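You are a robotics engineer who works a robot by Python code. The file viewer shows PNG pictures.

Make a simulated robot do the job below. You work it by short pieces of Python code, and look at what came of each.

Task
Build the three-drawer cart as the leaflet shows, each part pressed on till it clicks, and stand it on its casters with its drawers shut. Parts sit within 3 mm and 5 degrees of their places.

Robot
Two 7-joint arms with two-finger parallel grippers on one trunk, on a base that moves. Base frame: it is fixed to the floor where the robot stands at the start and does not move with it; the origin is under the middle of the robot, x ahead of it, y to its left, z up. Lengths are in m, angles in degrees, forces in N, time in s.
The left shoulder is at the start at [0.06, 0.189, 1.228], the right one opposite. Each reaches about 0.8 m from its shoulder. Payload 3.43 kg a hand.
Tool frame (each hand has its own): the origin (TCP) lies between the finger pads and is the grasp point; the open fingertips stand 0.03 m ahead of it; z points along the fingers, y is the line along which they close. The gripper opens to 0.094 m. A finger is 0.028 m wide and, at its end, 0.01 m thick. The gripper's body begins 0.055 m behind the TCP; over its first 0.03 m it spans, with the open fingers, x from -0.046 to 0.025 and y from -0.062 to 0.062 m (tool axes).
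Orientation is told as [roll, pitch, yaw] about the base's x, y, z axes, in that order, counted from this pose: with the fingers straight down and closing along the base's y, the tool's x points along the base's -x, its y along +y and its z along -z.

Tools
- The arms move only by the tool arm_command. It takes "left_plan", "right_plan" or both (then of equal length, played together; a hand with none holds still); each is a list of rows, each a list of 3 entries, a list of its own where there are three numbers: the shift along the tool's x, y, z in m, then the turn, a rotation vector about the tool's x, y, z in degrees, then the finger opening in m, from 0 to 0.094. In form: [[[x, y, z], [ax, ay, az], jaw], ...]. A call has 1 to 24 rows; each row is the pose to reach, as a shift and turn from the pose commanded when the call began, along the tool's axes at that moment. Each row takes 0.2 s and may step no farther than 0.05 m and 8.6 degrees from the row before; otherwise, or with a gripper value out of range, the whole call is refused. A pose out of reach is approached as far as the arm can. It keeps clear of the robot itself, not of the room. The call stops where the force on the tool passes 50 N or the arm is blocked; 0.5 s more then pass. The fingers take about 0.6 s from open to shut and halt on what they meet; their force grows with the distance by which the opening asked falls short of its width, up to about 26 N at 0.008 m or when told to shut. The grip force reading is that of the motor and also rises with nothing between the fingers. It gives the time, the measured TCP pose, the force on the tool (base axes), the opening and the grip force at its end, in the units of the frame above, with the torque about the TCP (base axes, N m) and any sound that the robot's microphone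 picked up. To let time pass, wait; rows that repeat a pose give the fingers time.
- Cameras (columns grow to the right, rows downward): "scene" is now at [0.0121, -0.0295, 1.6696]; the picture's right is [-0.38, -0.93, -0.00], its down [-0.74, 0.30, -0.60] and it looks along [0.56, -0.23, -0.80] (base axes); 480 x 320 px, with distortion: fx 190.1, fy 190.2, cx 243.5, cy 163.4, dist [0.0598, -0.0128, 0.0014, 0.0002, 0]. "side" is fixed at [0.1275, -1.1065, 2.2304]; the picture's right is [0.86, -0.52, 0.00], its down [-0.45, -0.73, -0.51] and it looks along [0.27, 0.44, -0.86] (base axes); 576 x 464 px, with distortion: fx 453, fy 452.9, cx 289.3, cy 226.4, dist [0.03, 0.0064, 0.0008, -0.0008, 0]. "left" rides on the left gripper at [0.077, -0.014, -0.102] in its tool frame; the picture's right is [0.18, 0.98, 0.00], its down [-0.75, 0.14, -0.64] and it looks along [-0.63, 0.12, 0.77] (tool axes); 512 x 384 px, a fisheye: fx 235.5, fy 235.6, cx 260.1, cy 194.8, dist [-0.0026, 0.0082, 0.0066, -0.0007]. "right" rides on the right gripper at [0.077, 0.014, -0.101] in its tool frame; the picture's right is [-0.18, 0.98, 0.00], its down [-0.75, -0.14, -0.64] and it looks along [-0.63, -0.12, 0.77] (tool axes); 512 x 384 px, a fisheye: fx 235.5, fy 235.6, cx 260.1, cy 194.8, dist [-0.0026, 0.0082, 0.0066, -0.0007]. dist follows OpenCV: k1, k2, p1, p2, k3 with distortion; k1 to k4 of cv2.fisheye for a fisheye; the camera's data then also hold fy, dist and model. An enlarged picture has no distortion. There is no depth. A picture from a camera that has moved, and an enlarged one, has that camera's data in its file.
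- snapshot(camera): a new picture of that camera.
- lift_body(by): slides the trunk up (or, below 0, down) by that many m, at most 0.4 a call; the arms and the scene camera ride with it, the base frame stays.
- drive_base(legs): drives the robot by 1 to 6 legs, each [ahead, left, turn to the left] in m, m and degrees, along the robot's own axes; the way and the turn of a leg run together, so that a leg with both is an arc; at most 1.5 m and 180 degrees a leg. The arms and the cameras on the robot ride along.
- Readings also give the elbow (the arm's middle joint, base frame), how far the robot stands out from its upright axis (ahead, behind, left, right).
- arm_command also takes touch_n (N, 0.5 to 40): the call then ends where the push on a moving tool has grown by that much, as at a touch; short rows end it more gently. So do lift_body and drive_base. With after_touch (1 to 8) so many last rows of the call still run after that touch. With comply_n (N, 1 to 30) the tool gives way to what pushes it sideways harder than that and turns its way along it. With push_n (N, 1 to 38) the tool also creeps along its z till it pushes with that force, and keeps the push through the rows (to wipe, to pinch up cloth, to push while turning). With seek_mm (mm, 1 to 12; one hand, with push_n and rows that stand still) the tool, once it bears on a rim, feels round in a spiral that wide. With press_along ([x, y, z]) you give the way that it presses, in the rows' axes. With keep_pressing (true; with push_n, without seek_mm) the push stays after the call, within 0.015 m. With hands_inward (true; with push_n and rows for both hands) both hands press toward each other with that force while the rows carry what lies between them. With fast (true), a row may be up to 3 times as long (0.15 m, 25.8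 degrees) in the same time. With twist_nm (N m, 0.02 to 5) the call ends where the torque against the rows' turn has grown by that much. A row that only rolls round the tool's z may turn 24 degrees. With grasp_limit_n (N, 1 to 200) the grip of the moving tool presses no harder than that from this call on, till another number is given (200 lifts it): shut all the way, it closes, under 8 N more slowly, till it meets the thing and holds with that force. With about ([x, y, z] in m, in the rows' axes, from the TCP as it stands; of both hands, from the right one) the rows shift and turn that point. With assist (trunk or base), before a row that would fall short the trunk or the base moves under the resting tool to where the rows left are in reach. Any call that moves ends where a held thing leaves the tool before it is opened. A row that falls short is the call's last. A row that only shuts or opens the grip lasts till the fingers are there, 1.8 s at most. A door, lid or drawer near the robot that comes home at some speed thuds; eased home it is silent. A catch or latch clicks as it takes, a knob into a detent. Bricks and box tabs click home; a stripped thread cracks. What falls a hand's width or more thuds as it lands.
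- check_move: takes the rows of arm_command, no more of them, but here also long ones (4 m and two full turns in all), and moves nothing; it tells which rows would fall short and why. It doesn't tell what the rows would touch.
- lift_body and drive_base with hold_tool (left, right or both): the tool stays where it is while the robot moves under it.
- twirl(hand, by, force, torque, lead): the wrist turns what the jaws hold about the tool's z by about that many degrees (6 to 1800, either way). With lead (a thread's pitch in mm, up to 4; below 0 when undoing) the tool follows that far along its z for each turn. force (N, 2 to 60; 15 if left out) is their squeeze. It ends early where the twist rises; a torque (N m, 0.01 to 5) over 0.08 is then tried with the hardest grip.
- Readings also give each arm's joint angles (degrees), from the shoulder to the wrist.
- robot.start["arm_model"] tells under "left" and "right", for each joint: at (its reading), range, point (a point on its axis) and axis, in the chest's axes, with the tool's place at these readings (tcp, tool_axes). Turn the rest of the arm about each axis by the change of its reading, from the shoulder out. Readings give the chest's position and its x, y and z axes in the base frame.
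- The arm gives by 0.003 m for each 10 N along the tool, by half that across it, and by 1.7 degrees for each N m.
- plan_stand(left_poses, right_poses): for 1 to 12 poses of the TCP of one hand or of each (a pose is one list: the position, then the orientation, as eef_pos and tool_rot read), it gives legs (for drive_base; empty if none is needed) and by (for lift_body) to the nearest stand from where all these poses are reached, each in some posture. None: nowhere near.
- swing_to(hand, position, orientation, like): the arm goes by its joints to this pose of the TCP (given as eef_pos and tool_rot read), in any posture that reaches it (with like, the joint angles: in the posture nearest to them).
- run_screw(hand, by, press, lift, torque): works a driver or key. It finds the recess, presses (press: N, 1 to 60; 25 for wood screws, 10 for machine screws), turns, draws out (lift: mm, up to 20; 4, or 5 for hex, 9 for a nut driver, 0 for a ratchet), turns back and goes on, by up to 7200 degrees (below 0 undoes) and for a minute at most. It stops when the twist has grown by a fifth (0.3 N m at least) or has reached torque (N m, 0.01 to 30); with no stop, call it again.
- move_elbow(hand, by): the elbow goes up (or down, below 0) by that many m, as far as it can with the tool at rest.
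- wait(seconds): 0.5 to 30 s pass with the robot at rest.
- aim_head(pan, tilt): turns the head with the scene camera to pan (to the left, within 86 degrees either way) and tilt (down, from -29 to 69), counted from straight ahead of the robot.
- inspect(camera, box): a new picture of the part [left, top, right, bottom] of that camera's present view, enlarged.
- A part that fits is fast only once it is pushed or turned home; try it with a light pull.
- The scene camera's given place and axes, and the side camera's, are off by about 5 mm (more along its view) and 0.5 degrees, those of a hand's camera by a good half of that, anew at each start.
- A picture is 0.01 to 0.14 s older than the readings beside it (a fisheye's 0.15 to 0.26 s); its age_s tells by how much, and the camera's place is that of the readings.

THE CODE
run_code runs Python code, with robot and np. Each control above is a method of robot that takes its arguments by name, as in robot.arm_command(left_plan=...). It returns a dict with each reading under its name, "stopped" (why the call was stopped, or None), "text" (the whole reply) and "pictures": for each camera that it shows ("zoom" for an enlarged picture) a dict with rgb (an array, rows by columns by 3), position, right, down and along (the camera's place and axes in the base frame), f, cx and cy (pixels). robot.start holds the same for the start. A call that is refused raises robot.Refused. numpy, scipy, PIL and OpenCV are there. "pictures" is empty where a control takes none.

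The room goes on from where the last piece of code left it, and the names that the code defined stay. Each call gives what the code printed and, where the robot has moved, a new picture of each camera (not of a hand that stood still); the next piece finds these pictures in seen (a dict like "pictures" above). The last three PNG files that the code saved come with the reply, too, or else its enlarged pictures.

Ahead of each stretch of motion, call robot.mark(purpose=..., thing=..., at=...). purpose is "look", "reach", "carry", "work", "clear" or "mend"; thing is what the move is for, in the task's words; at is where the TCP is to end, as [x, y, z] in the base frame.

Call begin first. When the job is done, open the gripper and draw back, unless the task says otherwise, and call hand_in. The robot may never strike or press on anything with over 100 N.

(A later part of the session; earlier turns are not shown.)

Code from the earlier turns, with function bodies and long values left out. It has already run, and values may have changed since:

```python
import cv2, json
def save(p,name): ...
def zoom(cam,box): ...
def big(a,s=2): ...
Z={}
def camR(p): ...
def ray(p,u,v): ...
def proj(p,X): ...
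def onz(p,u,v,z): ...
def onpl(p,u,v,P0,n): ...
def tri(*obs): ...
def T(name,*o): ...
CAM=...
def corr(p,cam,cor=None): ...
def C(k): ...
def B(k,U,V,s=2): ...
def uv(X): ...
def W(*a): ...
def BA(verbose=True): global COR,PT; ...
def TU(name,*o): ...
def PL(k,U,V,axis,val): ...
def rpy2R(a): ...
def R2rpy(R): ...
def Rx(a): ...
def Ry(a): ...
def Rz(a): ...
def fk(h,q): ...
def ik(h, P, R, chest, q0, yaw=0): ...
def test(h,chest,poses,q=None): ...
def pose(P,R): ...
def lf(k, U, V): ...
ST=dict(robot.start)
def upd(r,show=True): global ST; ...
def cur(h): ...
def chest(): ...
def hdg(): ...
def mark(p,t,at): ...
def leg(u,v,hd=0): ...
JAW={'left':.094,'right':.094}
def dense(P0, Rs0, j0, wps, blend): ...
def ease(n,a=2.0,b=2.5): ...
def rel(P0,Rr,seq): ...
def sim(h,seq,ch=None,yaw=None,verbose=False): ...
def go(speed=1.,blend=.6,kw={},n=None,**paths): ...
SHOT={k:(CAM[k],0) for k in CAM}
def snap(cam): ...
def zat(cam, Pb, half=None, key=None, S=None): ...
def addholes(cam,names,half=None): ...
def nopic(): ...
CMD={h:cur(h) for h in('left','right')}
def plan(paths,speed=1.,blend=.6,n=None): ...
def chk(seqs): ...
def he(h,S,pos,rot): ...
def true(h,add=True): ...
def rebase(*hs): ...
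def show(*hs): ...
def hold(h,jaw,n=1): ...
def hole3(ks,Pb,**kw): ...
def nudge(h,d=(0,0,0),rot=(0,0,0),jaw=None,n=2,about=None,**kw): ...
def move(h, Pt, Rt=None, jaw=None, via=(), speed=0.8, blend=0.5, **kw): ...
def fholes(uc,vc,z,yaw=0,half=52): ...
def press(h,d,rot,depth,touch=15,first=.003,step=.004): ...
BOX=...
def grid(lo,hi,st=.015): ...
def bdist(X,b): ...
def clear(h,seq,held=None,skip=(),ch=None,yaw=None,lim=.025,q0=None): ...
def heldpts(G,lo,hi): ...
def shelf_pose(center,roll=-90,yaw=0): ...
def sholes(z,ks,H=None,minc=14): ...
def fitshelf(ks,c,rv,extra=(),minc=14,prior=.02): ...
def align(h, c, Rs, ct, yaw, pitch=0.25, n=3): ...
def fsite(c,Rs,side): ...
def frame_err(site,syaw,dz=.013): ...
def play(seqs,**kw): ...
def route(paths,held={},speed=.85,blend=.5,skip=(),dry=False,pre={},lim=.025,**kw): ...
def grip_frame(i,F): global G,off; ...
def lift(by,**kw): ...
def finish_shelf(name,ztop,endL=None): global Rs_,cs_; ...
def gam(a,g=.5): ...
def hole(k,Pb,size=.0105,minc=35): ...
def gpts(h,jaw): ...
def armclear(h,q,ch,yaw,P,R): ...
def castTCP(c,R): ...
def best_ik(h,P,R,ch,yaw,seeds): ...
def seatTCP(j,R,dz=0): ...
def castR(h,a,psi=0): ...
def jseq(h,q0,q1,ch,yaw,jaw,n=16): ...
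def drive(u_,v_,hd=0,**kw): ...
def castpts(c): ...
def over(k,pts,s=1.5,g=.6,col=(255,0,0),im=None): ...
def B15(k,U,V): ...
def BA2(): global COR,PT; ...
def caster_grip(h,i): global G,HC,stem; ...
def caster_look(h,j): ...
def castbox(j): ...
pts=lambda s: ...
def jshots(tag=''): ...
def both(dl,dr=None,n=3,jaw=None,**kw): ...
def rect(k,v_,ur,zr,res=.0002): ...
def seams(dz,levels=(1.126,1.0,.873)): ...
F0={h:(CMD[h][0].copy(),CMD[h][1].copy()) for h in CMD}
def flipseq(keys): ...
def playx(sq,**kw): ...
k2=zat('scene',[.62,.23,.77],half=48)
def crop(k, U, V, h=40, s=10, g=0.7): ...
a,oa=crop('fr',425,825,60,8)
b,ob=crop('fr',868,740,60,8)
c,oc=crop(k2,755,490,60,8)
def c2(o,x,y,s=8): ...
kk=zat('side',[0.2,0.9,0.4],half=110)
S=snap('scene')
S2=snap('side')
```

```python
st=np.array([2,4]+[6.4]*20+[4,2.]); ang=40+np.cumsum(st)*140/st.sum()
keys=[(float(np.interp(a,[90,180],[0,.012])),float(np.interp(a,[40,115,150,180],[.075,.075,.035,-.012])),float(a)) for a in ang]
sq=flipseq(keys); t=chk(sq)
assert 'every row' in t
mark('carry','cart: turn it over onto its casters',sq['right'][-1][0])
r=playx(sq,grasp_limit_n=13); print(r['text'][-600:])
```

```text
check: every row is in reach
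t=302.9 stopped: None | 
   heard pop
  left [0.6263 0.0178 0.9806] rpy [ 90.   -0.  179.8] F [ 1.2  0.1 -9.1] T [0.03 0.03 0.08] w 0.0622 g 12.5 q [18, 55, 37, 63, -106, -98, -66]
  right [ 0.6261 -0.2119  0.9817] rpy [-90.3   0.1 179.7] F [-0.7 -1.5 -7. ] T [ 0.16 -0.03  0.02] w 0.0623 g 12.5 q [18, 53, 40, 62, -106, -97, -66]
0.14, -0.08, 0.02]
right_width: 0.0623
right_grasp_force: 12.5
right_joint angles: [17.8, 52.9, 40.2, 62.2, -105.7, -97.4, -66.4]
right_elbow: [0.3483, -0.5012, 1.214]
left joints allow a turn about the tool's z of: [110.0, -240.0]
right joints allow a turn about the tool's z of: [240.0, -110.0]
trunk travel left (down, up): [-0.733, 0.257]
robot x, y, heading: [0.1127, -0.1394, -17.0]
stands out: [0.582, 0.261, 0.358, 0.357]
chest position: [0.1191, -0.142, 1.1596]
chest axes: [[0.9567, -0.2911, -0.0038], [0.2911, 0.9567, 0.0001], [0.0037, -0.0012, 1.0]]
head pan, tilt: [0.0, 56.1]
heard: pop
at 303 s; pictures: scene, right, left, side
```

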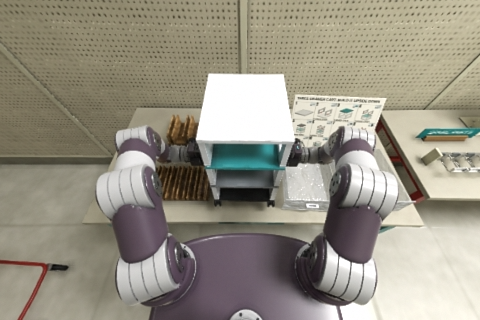

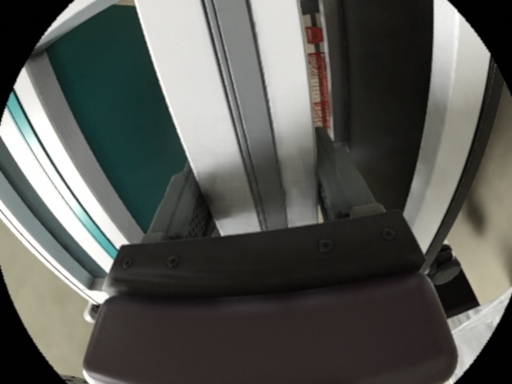

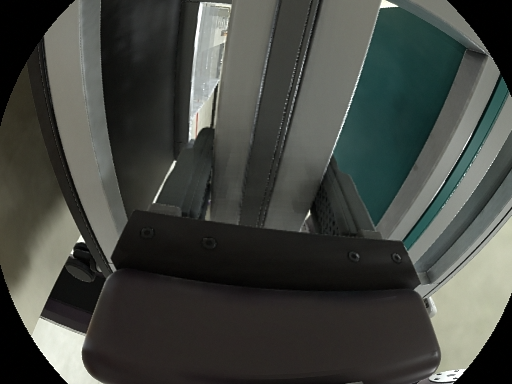

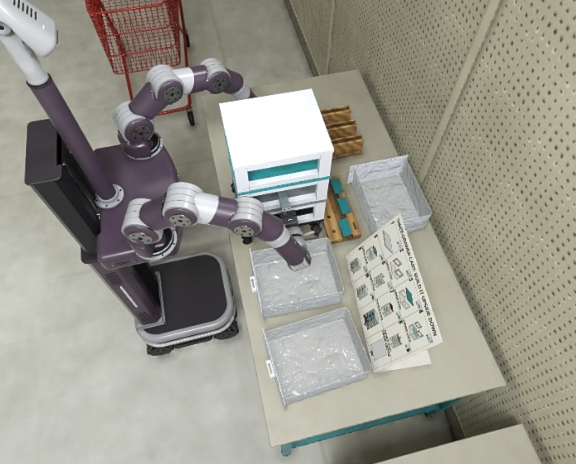

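```python
c=chest(); print(c,hdg(),uv([*ST['robot x, y, heading'][:2],0]))
ru=uv([*ST['robot x, y, heading'][:2],0])
mark('carry','cart: stand it on its casters',CMD['right'][0]+[0,.328,-.052])
r=drive(ru[0],ru[1]+.328,hdg()); show()
```

```text
[ 0.1559 -0.1002  1.1596] 0.3763000133715124 [ 0.1491 -0.0996  0.    ]
t=314.4 stopped: None | 
  chest [0.156  0.2303 1.1611] heading 0.36
  left [0.6258 0.3467 0.9811] rpy [ 90.   -0.1 179.7] F [-0.5  0.9 -9.1] T [-0.04 -0.    0.05] w 0.0621 g 13.1 q [18, 55, 37, 63, -107, -98, -66]
  right [0.624  0.1172 0.9807] rpy [-90.1  -0.1 179.8] F [-0.3 -0.3 -8.2] T [0.05 0.03 0.08] w 0.0623 g 12.3 q [18, 53, 40, 62, -106, -97, -66]
at 315 s; pictures: scene, right, left, side
```

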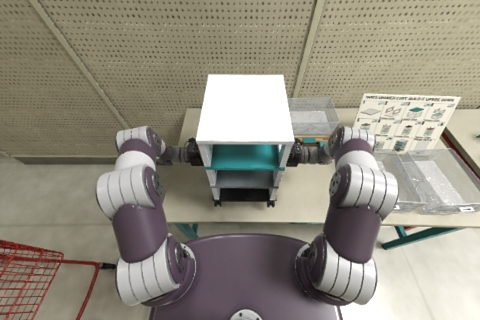

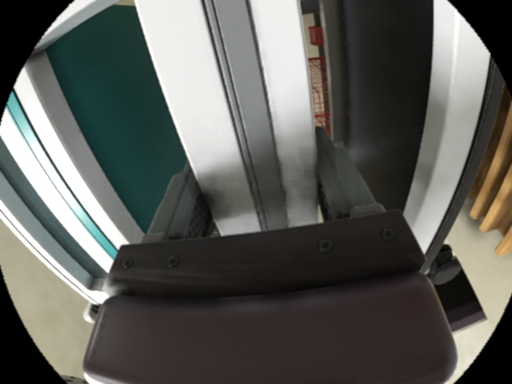

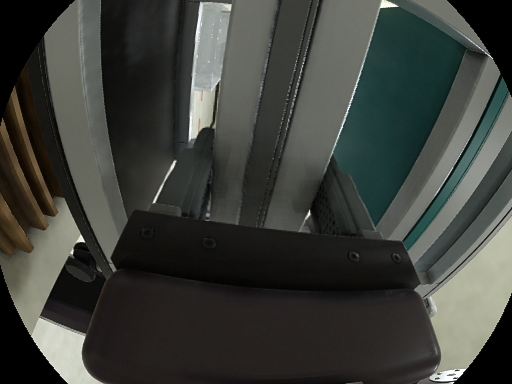

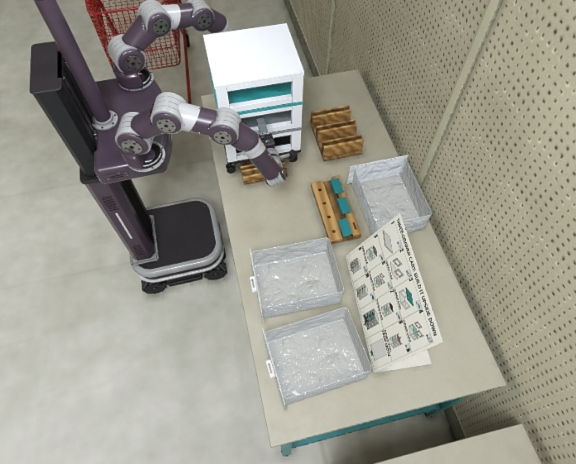

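```python
k1=zat('side',[0.62,0.11,0.82],half=50); 
cu=.625; pts=[[cu+du,0.232-.115-.016,0.793+.017] for du in(-.137,.113)]
save(over(k1,pts+[[.527,.076,.741],[.707,.076,.741]],2,.6),'a.png')
k3=zat('scene',[0.49,0.23,0.82],half=50); save(over(k3,[[cu-.137,.232+s*.115,.81] for s in(-1,1)],2,.6),'b.png')
```

```text
at 318 s; pictures: a.png, b.png
```

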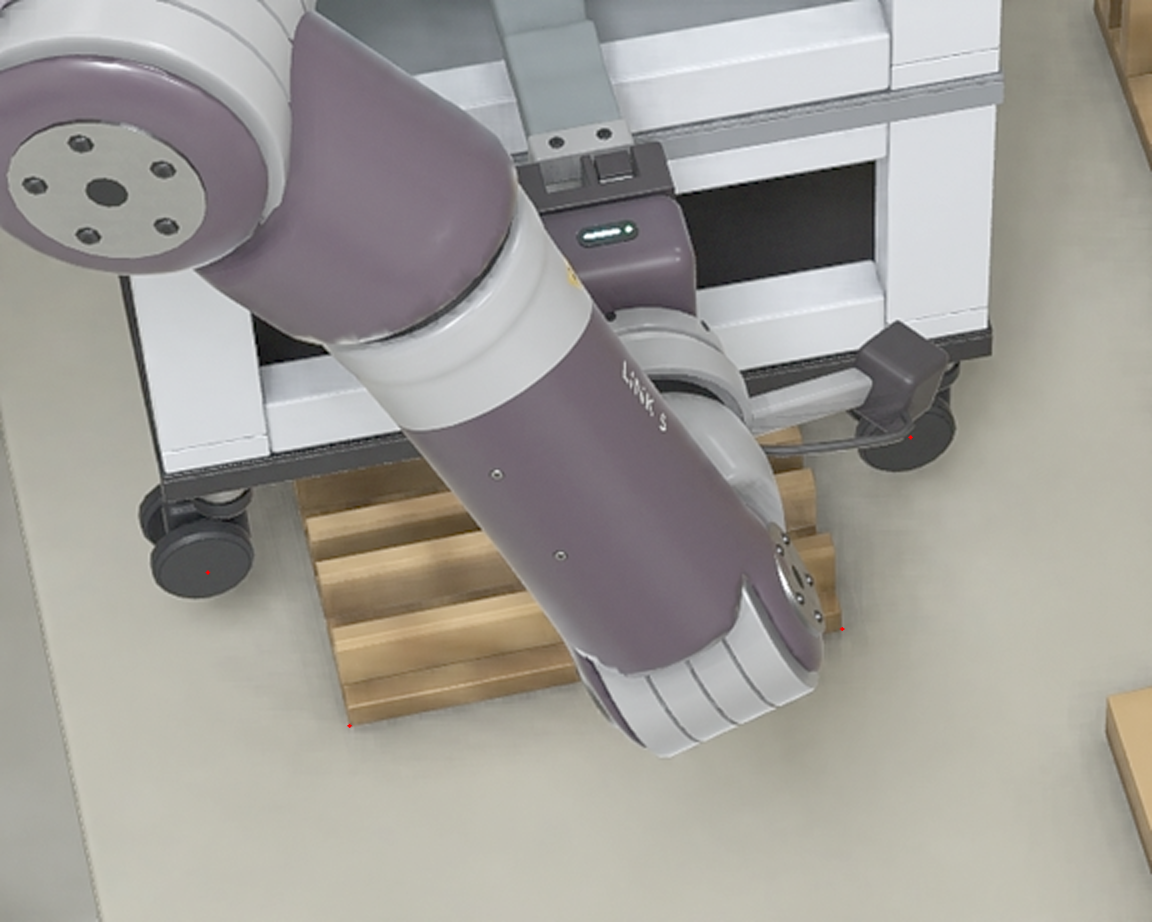

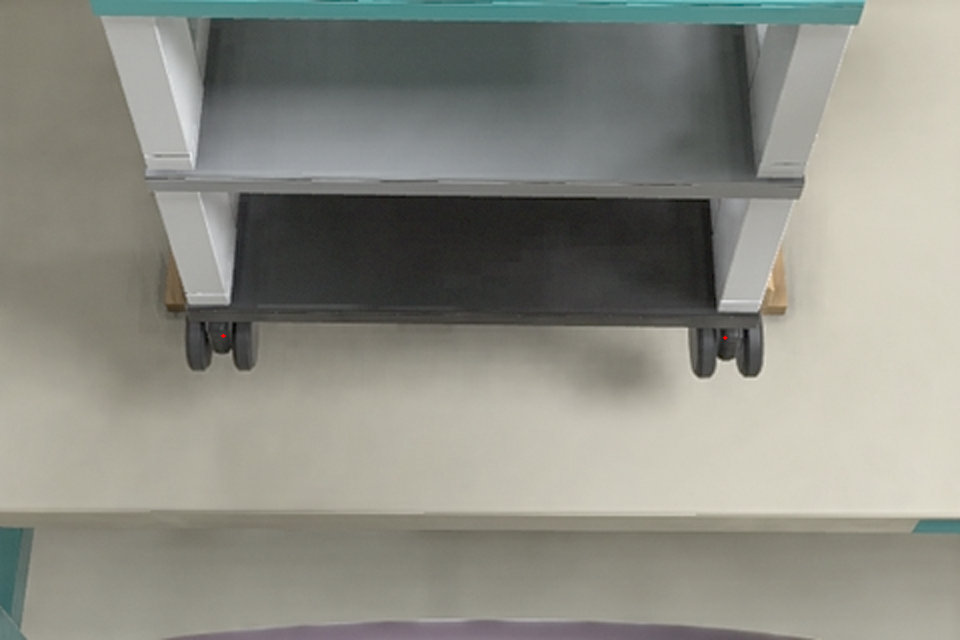

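```python
sq={h:[(CMD[h][0]-[0,0,z],CMD[h][1],0.) for z in(.005,.015,.027,.037,.043)] for h in CMD}
r=playx(sq)
r=both([0,0,-.014],n=5,touch_n=5)
```

```text
t=321.0 stopped: None | 
  left [0.6273 0.346  0.9363] rpy [ 90.1  -0.1 179.4] F [-0.8 -3.9 -7.6] T [-0.04  0.03 -0.15] w 0.0622 g 12.9 q [18, 64, 35, 57, -107, -98, -67]
  right [0.6244 0.116  0.9359] rpy [-90.4  -0.2 179.7] F [ 0.4  3.  -8.7] T [ 0.14 -0.03 -0.05] w 0.0623 g 13.1 q [18, 62, 39, 56, -106, -97, -68]
t=322.9 stopped: stopped in row 5 (left hand): the force on the tool changed by as much as was asked; the commanded pose now lies on the row's line, as far along as the tool got | 
  off left [ 1.5 -0.3  4.9] [-0.18 -0.4  -0.2 ]
  off right [-0.3 -1.6  3.6] [-0.06 -0.37  0.05]
  left [0.6279 0.3469 0.9283] rpy [ 90.3   0.3 179.6] F [-0.3 -1.1  0.9] T [-0.01 -0.01  0.  ] w 0.0621 g 12.9 q [18, 66, 34, 55, -107, -98, -67]
  right [0.6252 0.1169 0.9286] rpy [-90.    0.3 179.8] F [-0.   0.8  1.2] T [ 0.02 -0.04 -0.02] w 0.0622 g 13.0 q [18, 64, 38, 54, -106, -97, -68]
at 323 s; pictures: scene, right, left, side
```

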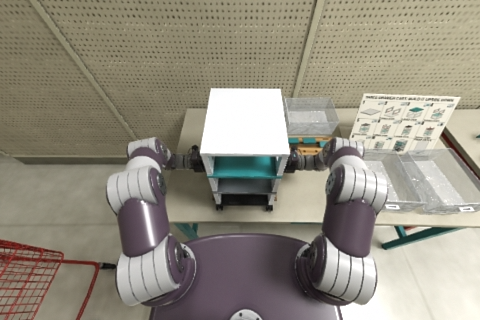

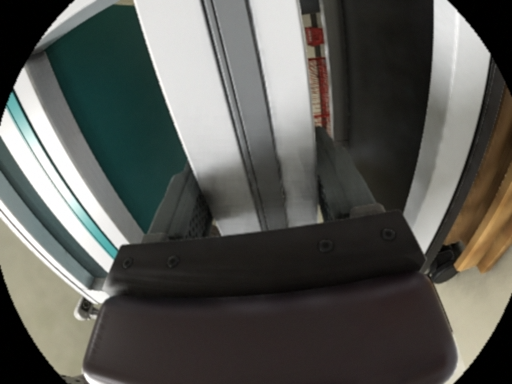

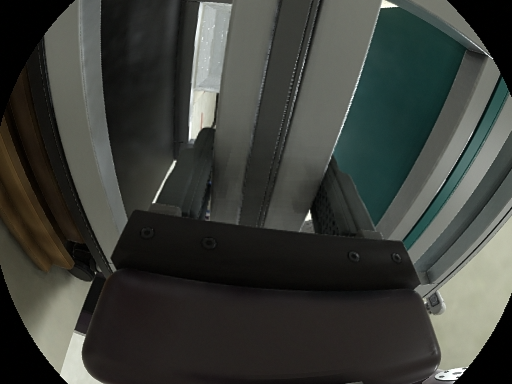

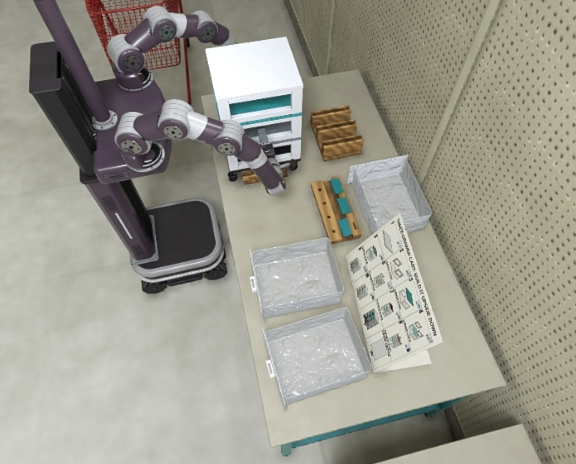

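```python
BOX['cart']=([.481,.106,.79],[.772,.358,1.185])
for i in range(4): BOX.pop('c%d'%i,None)
BOX['frack']=([.527,.076,.74],[.707,.386,.777])
PL_,RL_=true('left',False); PR_,RR_=true('right',False)
RL0=Ry(-180)@F0['left'][1]; RR0=Ry(-180)@F0['right'][1]
print(R2rpy(RL0),R2rpy(RR0),CMD)
pl=np.array([.6272,.3467,.9285]); pr=np.array([.6258,.117,.9285]); up=np.array([0,0,.1265+.0008]); o=np.array([0,.068,0])
paths={'left':[(pl+o,RL0,.094),(pl+o+up,RL0,.094),(pl+up,RL0,.094)],'right':[(pr-o,RR0,.094),(pr-o+up,RR0,.094),(pr+up,RR0,.094)]}
J0=dict(JAW); JAW['left']=JAW['right']=.094
sq=route(paths,blend=.25,skip=['cart'],dry=True); JAW.update(J0)
for s in sq['left']: print(s[0],s[2])
```

```text
[ 89.9315   0.0277 179.9333] [-89.9521  -0.01   179.9508] {'left': (array([0.6279, 0.3469, 0.9283]), array([[ 1.    , -0.0061, -0.0067],
       [-0.0067,  0.0053, -1.    ],
       [ 0.0061,  1.    ,  0.0053]])), 'right': (array([0.6252, 0.1169, 0.9286]), array([[ 1.    ,  0.0045,  0.0031],
       [-0.0031,  0.0006,  1.    ],
       [ 0.0045, -1.    ,  0.0006]]))}
 clear left 8 rows; ik 0.0 end q [  17.   43.   36.   71. -106.  -99.  -61.] min|q6| 99.0 max dq 7.0 {}
 clear right 8 rows; ik 0.0 end q [  18.   41.   39.   70. -105.  -98.  -61.] min|q6| 98.0 max dq 7.0 {}
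 check: every row is in reach
[0.6277 0.3665 0.9284] 0.094
[0.6273 0.4055 0.9288] 0.094
[0.6272 0.4147 0.9589] 0.094
[0.6272 0.4147 0.9981] 0.094
[0.6272 0.4147 1.0374] 0.094
[0.6272 0.3938 1.0558] 0.094
[0.6272 0.3624 1.0558] 0.094
[0.6272 0.3467 1.0558] 0.094
at 327 s; pictures: scene, side
```

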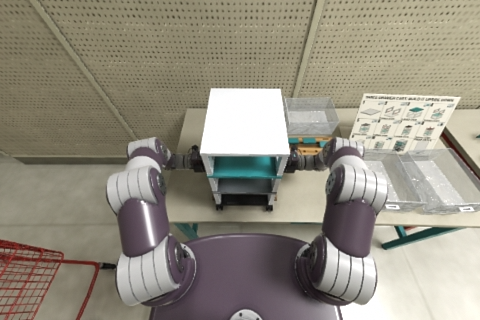

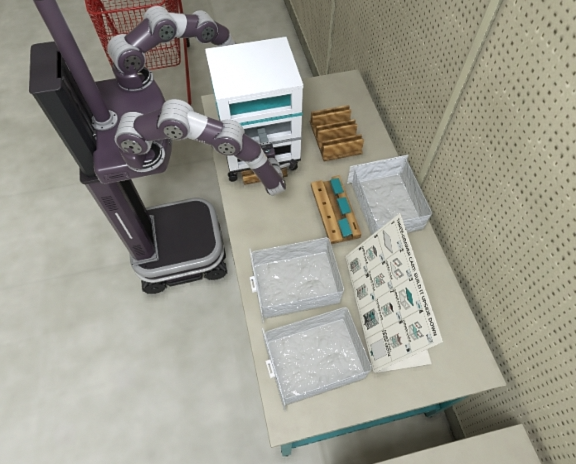

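```python
mark('mend','middle frames that popped loose',pr+up)
r=play({h:hold(h,.094,1) for h in CMD})
sq=plan(paths,.6,.3); print(len(sq['left']))
r=play(sq); show()
a=zat('left',[.627,.357,1.057],half=110); b=zat('right',[.626,.107,1.057],half=110)
save(big(gam(Z[a]['rgb'],.7),2),'a.png'); save(big(gam(Z[b]['rgb'],.7),2),'b.png')
```

```text
t=327.9 stopped: None | 
  off left [-1.6  0.2 -0.3] [-0.01  0.57 -0.08]
  off right [ 1.1  0.6 -0.6] [0.12 0.45 0.07]
11
t=330.5 stopped: None | 
  off left [-1.9 -1.3  0.3] [0.08 0.39 0.25]
  off right [-0.7  0.1 -2.9] [ 0.05  0.28 -0.11]
  left [0.6253 0.3454 1.0561] rpy [  89.8   -0.4 -179.8] F [-0.1 -0.  -0.1] T [-0.01 -0.04  0.03] w 0.0941 g 0.1 q [18, 42, 37, 71, -106, -99, -61]
  right [0.6251 0.1171 1.0529] rpy [-90.   -0.3 179.8] F [-0.6  0.9 -0.4] T [ 0.03 -0.01 -0.01] w 0.094 g 0.0 q [18, 41, 40, 70, -105, -98, -62]
at 331 s; pictures: scene, right, left, side, a.png, b.png
```

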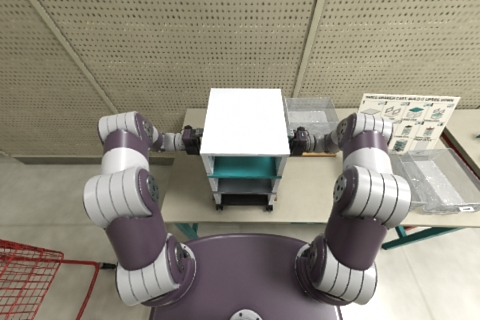

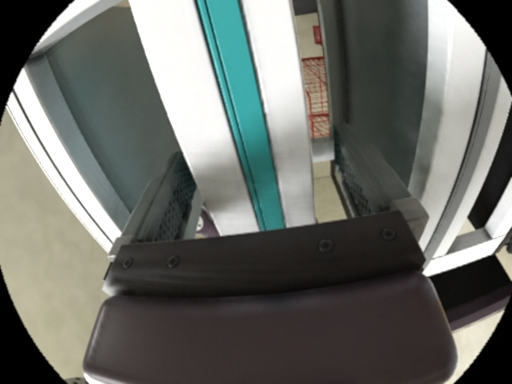

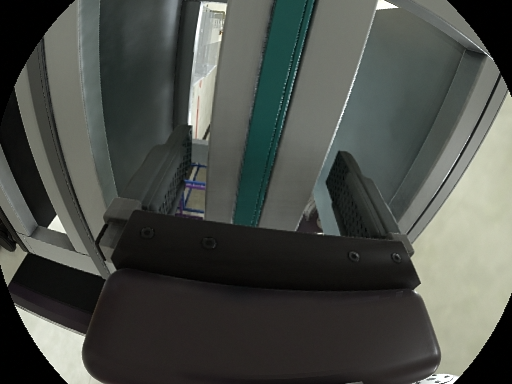

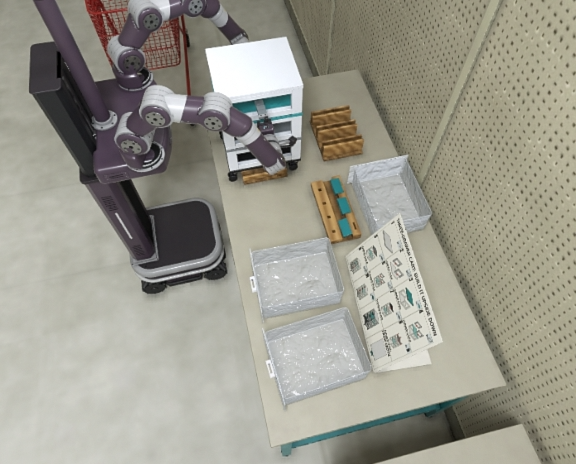

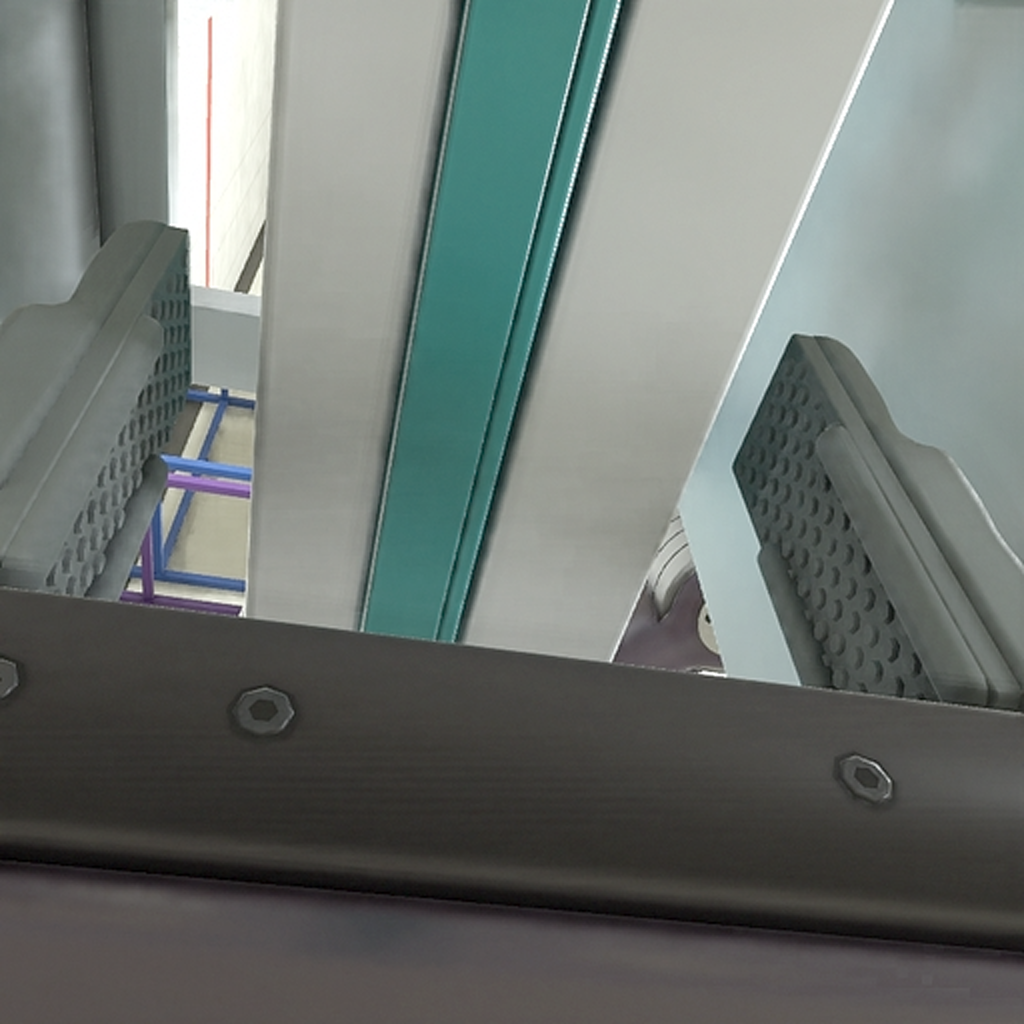

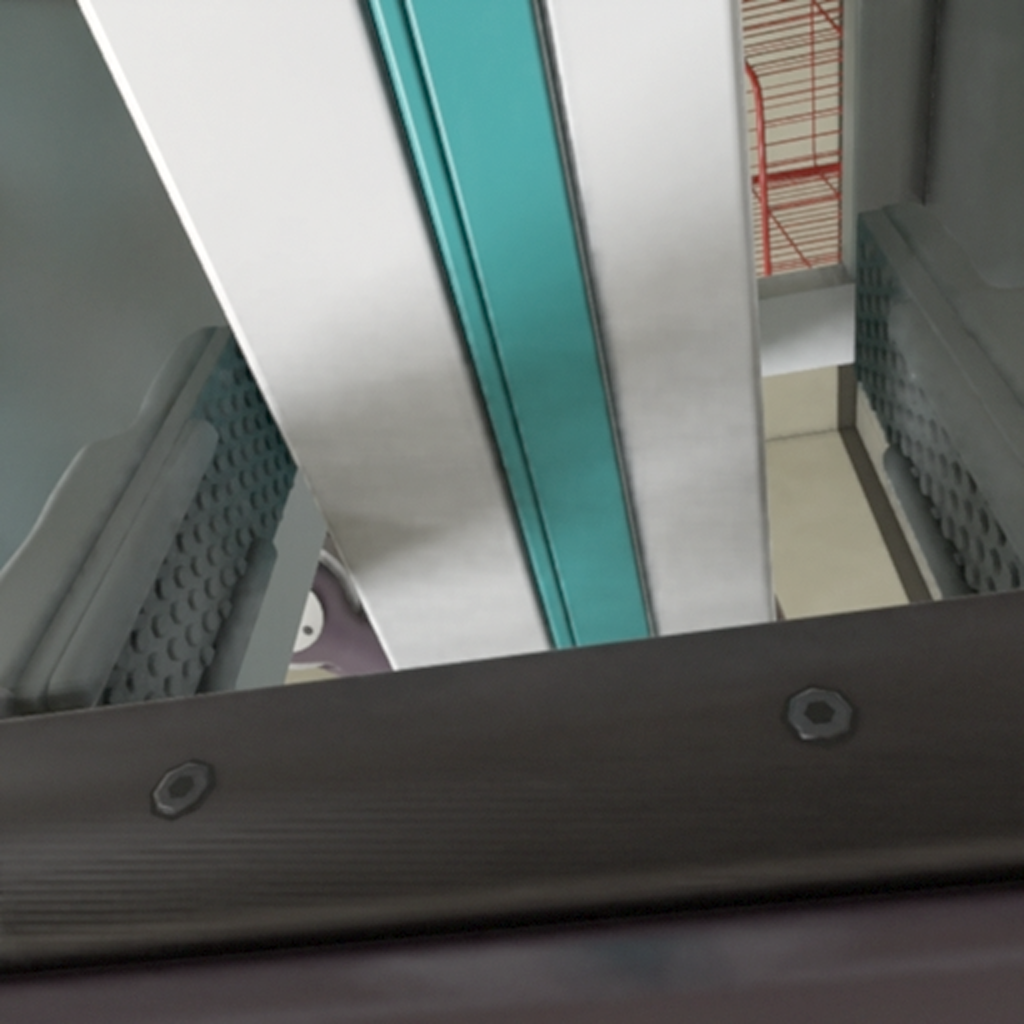

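```python
for p in[(270,200),(795,200),(255,500),(680,490)]: print('L',PL(a,*p,1,.356))
for p in[(170,200),(748,200),(290,450),(765,450)]: print('R',PL(b,*p,1,.108))
print(CMD['left'][0],CMD['right'][0])
```

```text
L [0.6627 0.356  1.0253]
L [0.6729 0.356  1.0783]
L [0.6225 0.356  1.0256]
L [0.6346 0.356  1.0793]
R [0.6718 0.108  1.0831]
R [0.6607 0.108  1.0265]
R [0.6402 0.108  1.0828]
R [0.6291 0.108  1.0262]
[0.6266 0.3463 1.0559] [0.6256 0.117  1.0549]
at 331 s; pictures: none, as the robot has not moved
```

```python
sq={'left':[(CMD['left'][0]+[0,0,.0003],CMD['left'][1],.094),(CMD['left'][0]+[0,0,.0003],CMD['left'][1],0.)],
    'right':[(CMD['right'][0]+[0,0,.0022],CMD['right'][1],.094),(CMD['right'][0]+[0,0,.0022],CMD['right'][1],0.)]}
r=playx(sq,grasp_limit_n=12)
```

```text
t=335.8 stopped: None | 
   heard snap, snap
  left [0.6246 0.3476 1.0564] rpy [  89.7   -0.1 -179.9] F [ -0.2  -1.2 -10. ] T [ 0.04 -0.06  0.01] w 0.0623 g 10.6 q [18, 42, 37, 71, -106, -99, -61]
  right [0.6248 0.1178 1.0536] rpy [-90.2  -0.4 179.8] F [-0.2  1.  -5. ] T [ 0.06 -0.02 -0.02] w 0.0626 g 10.2 q [18, 40, 40, 70, -105, -99, -62]
at 336 s; pictures: scene, right, left, side
```

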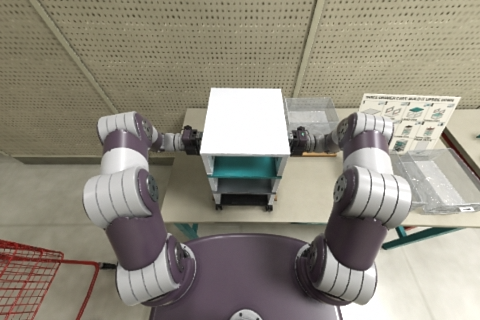

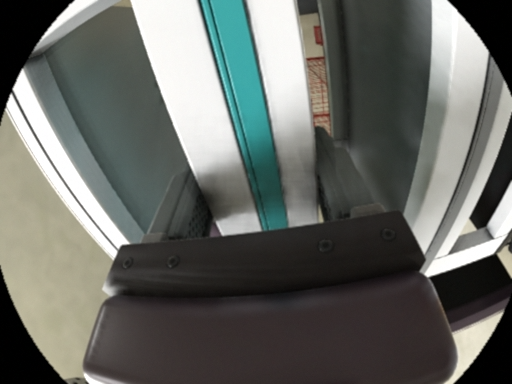

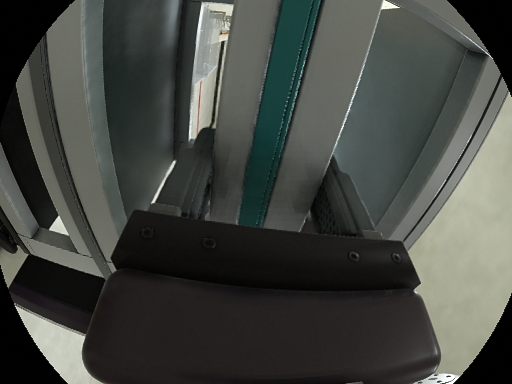

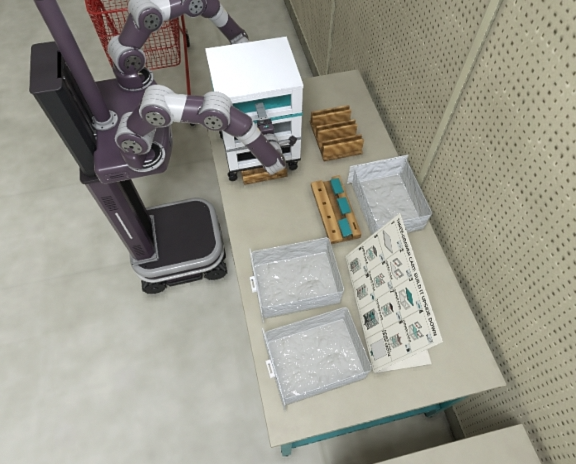

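```python
mark('clear','cart',CMD['right'][0]-[0,.07,0])
r=play({h:hold(h,.094,1) for h in CMD},grasp_limit_n=200); show()
s1=zat('side',[.62,-.39,.80],half=62); s2=zat('side',[.62,-.66,.80],half=68); s3=zat('side',[1.05,-.15,.80],half=55)
for k,n in((s1,'a'),(s2,'b'),(s3,'c')): save(big(gam(Z[k]['rgb'],1.3),2),n+'.png')
print(s1,s2,s3)
```

```text
t=337.9 stopped: None | 
  off left [-0.7  1.  -2.9] [-0.15  0.05  0.01]
  off right [ 0.3 -0.5 -2.7] [-0.18  0.39 -0.18]
  left [0.6259 0.3473 1.0533] rpy [  90.1   -0.1 -180. ] F [-0.6  0.5  0.6] T [0.01 0.   0.  ] w 0.0937 g 0.1 q [18, 43, 37, 70, -106, -99, -61]
  right [0.6258 0.1165 1.0544] rpy [-89.8  -0.5 179.7] F [0.2 0.1 0.3] T [ 0.02 -0.04  0.05] w 0.0944 g 0.1 q [18, 40, 40, 70, -105, -98, -61]
z194 z195 z196
at 338 s; pictures: scene, right, left, side, a.png, b.png, c.png
```

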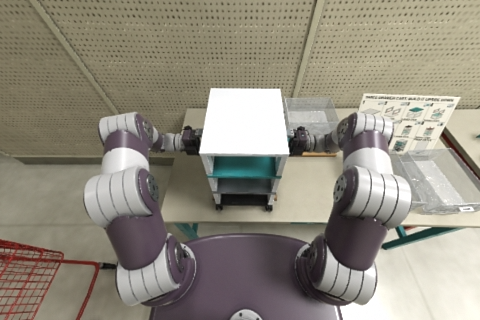

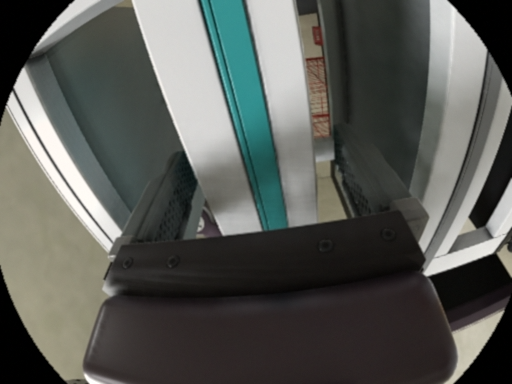

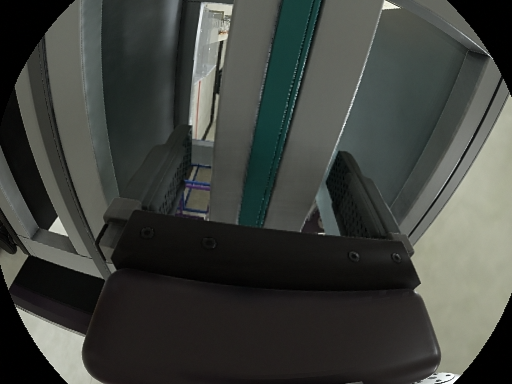

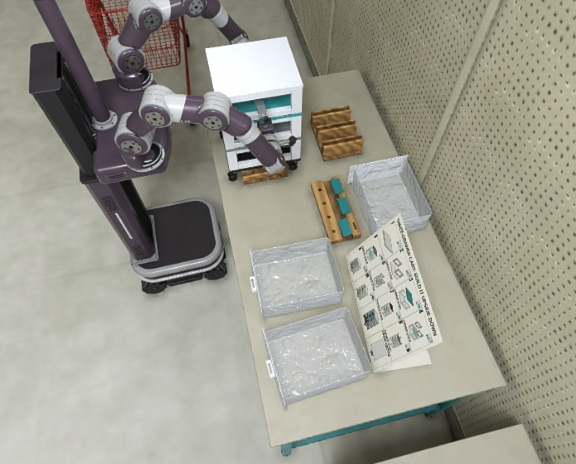

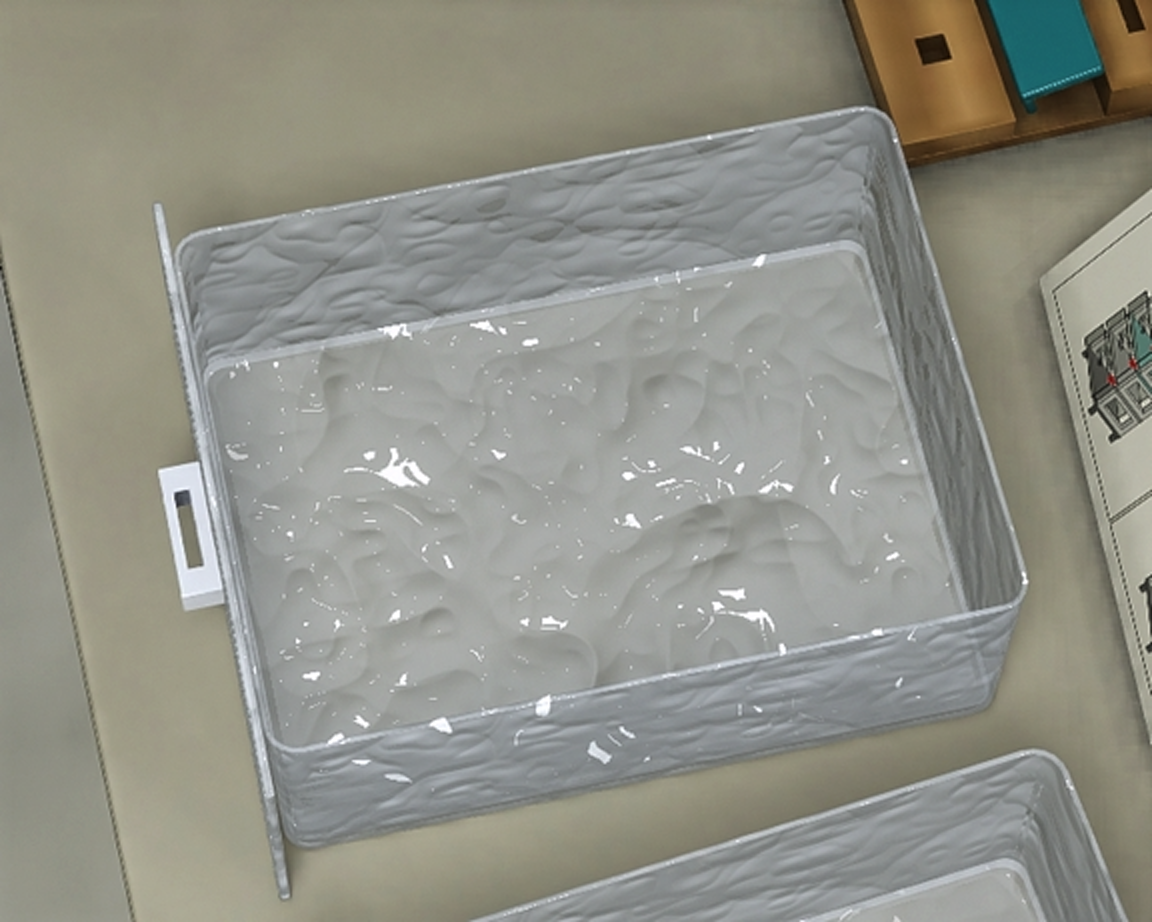

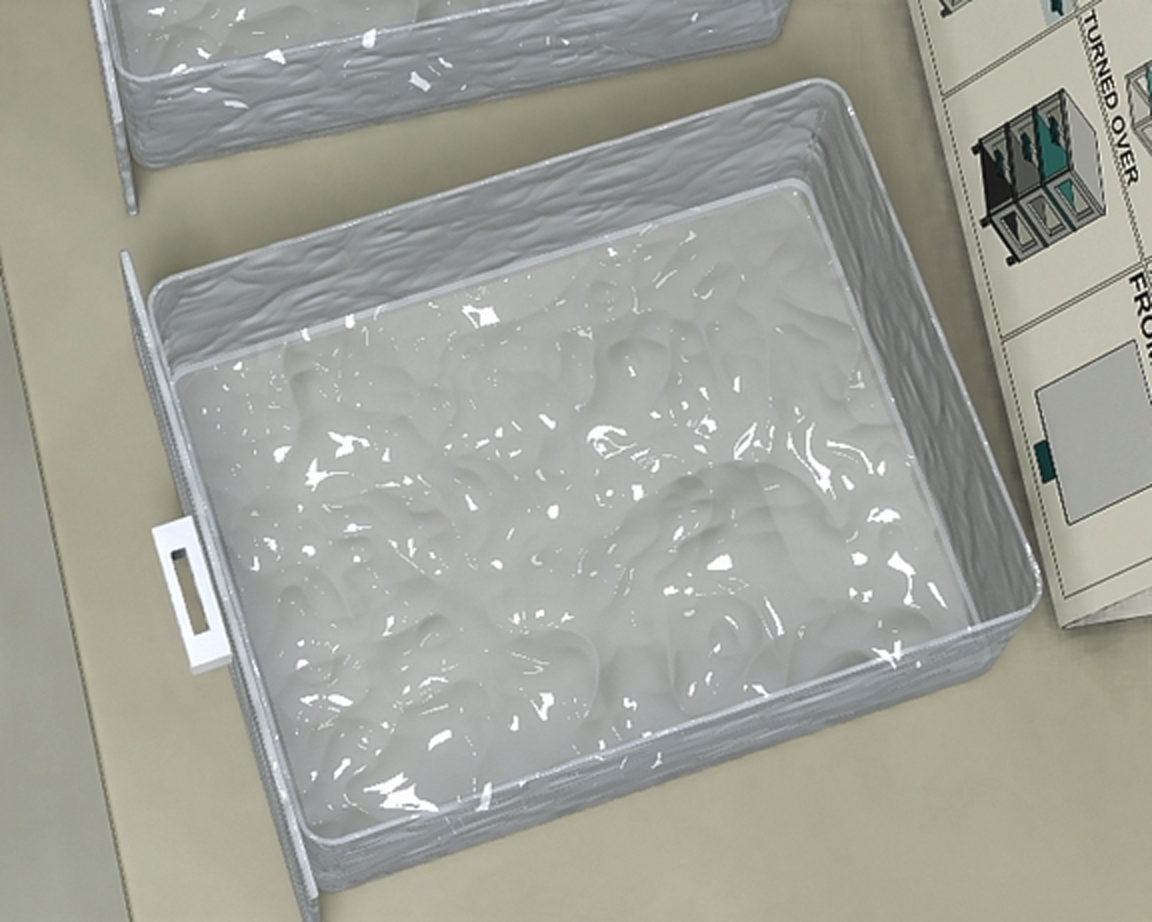

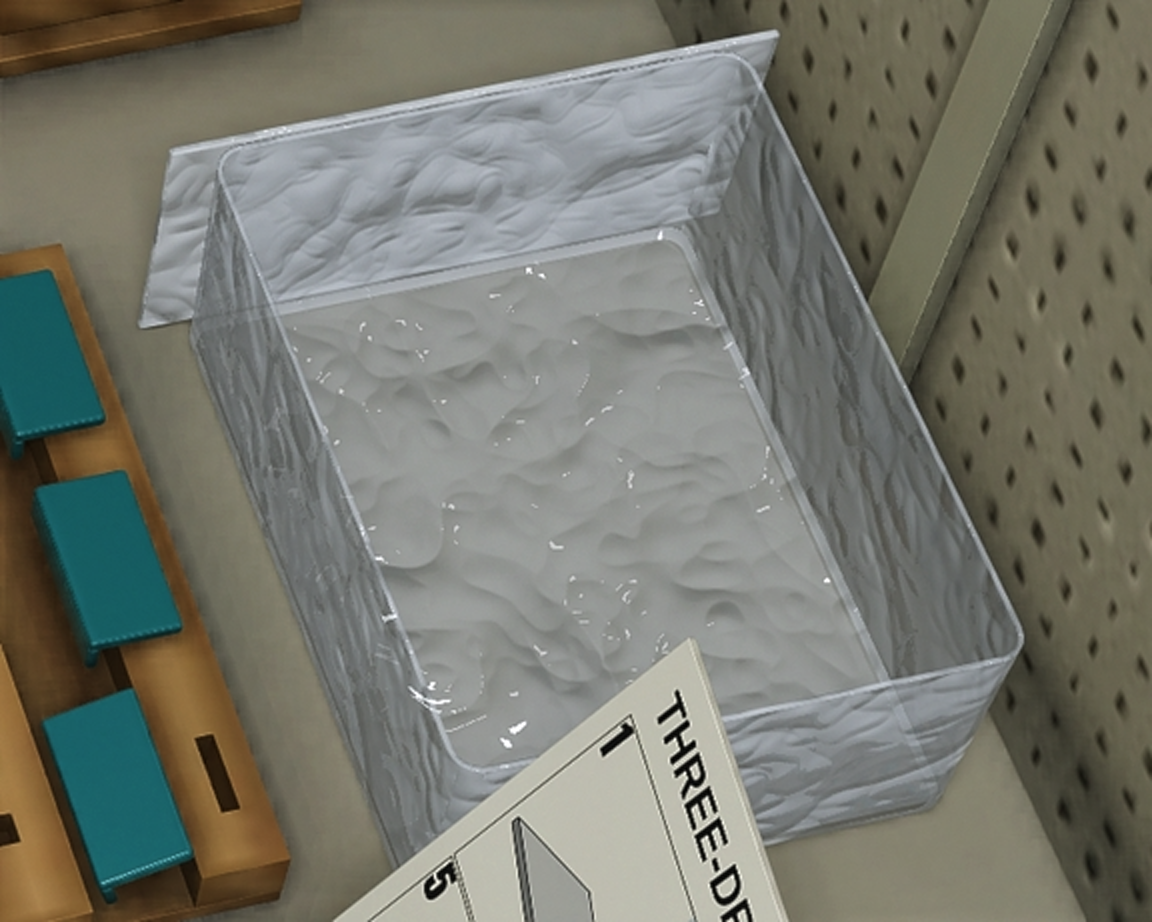

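```python
t1=zat('scene',[.60,-.39,.80],half=48); t2=zat('scene',[.52,-.62,.80],half=40); t3=zat('scene',[1.05,-.12,.82],half=42)
for k,n in((t1,'a'),(t2,'b'),(t3,'c')): save(big(gam(Z[k]['rgb'],1.3),2),n+'.png')
```

```text
at 338 s; pictures: a.png, b.png, c.png
```

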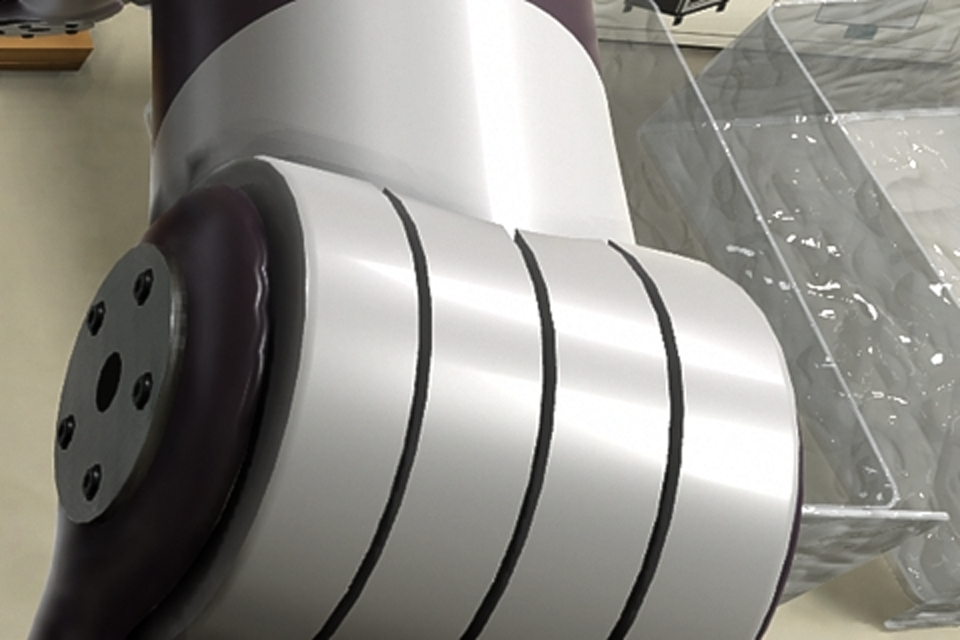

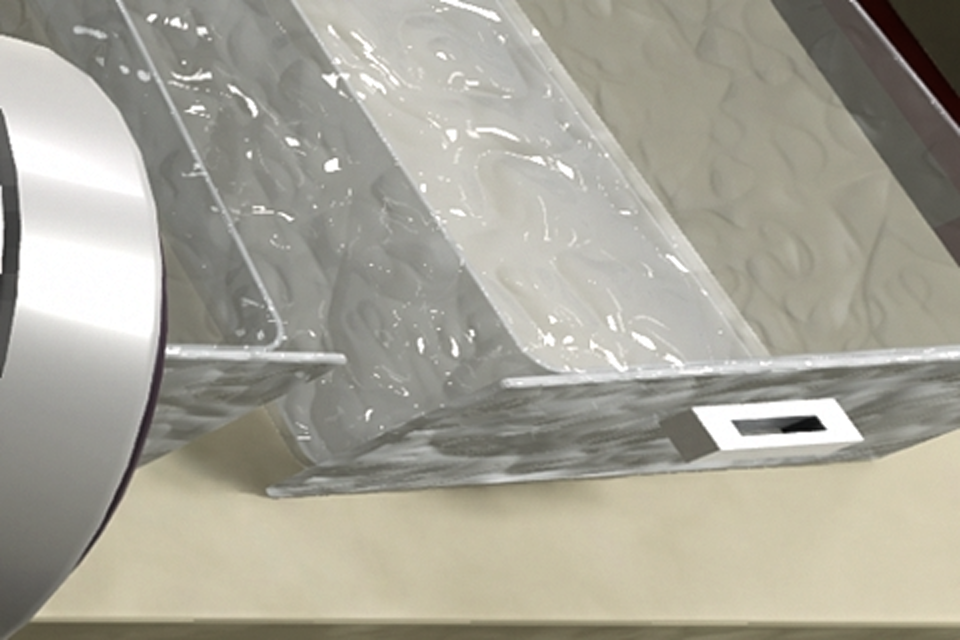

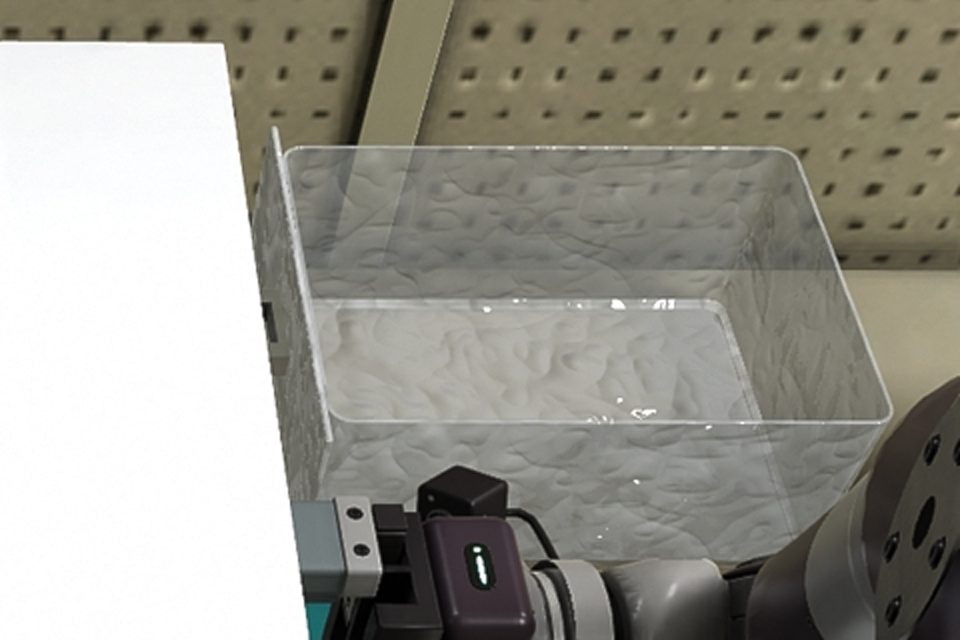

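```python
TU('d2 plate TL',B(s2,124,254),B(t2,502,383))
TU('d1 plate TR',B(s1,269,795),B(t2,345,358))
TU('d2 lug out L',B(s2,152,527),B(t2,720,449))
TU('d2 lug out R',B(s2,191,666),B(t2,863,440))
TU('d2 lug in L',B(s2,190,517),B(t2,692,407))
TU('d2 slot out L',B(s2,170,552),B(t2,741,433))
TU('d2 slot in R',B(s2,209,631),B(t2,816,415))
TU('d3 plate T near',B(s3,171,152),B(t3,329,440))
TU('d3 plate T far',B(s3,778,34),B(t3,274,127))
TU('d3 rear far',B(s3,1018,652),B(t3,795,152))
print('d2 plate BL',PL(t2,268,493,2,.741),'d1 plate BR',PL(s1,285,897,2,.741),'d3 plate B',PL(s3,141,326,2,.741))
print('lug bottom',PL(t2,689,462,1,-.64))
```

```text
d2 plate TL [ 0.4735 -0.5583  0.8488] [0.0006, 0.0006]
d1 plate TR [ 0.4817 -0.508   0.8507] [0.0003, 0.0003]
d2 lug out L [ 0.4622 -0.6511  0.8192] [0.0001, 0.0001]
d2 lug out R [ 0.4655 -0.7025  0.8191] [0.0003, 0.0003]
d2 lug in L [ 0.4769 -0.6507  0.8191] [0.0006, 0.0006]
d2 slot out L [ 0.4672 -0.6614  0.8197] [0.0007, 0.0007]
d2 slot in R [ 0.4745 -0.6921  0.819 ] [0.0003, 0.0003]
d3 plate T near [ 0.9335 -0.0156  0.8499] [0.0004, 0.0004]
d3 plate T far [ 1.1704 -0.0163  0.8496] [0.0002, 0.0002]
d3 rear far [ 1.1496 -0.2925  0.8503] [0.0, 0.0]
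d2 plate BL [ 0.474  -0.5595  0.741 ] d1 plate BR [ 0.4818 -0.5074  0.741 ] d3 plate B [ 0.9344 -0.0154  0.741 ]
lug bottom [ 0.4584 -0.64    0.8171]
at 338 s; pictures: none, as the robot has not moved
```

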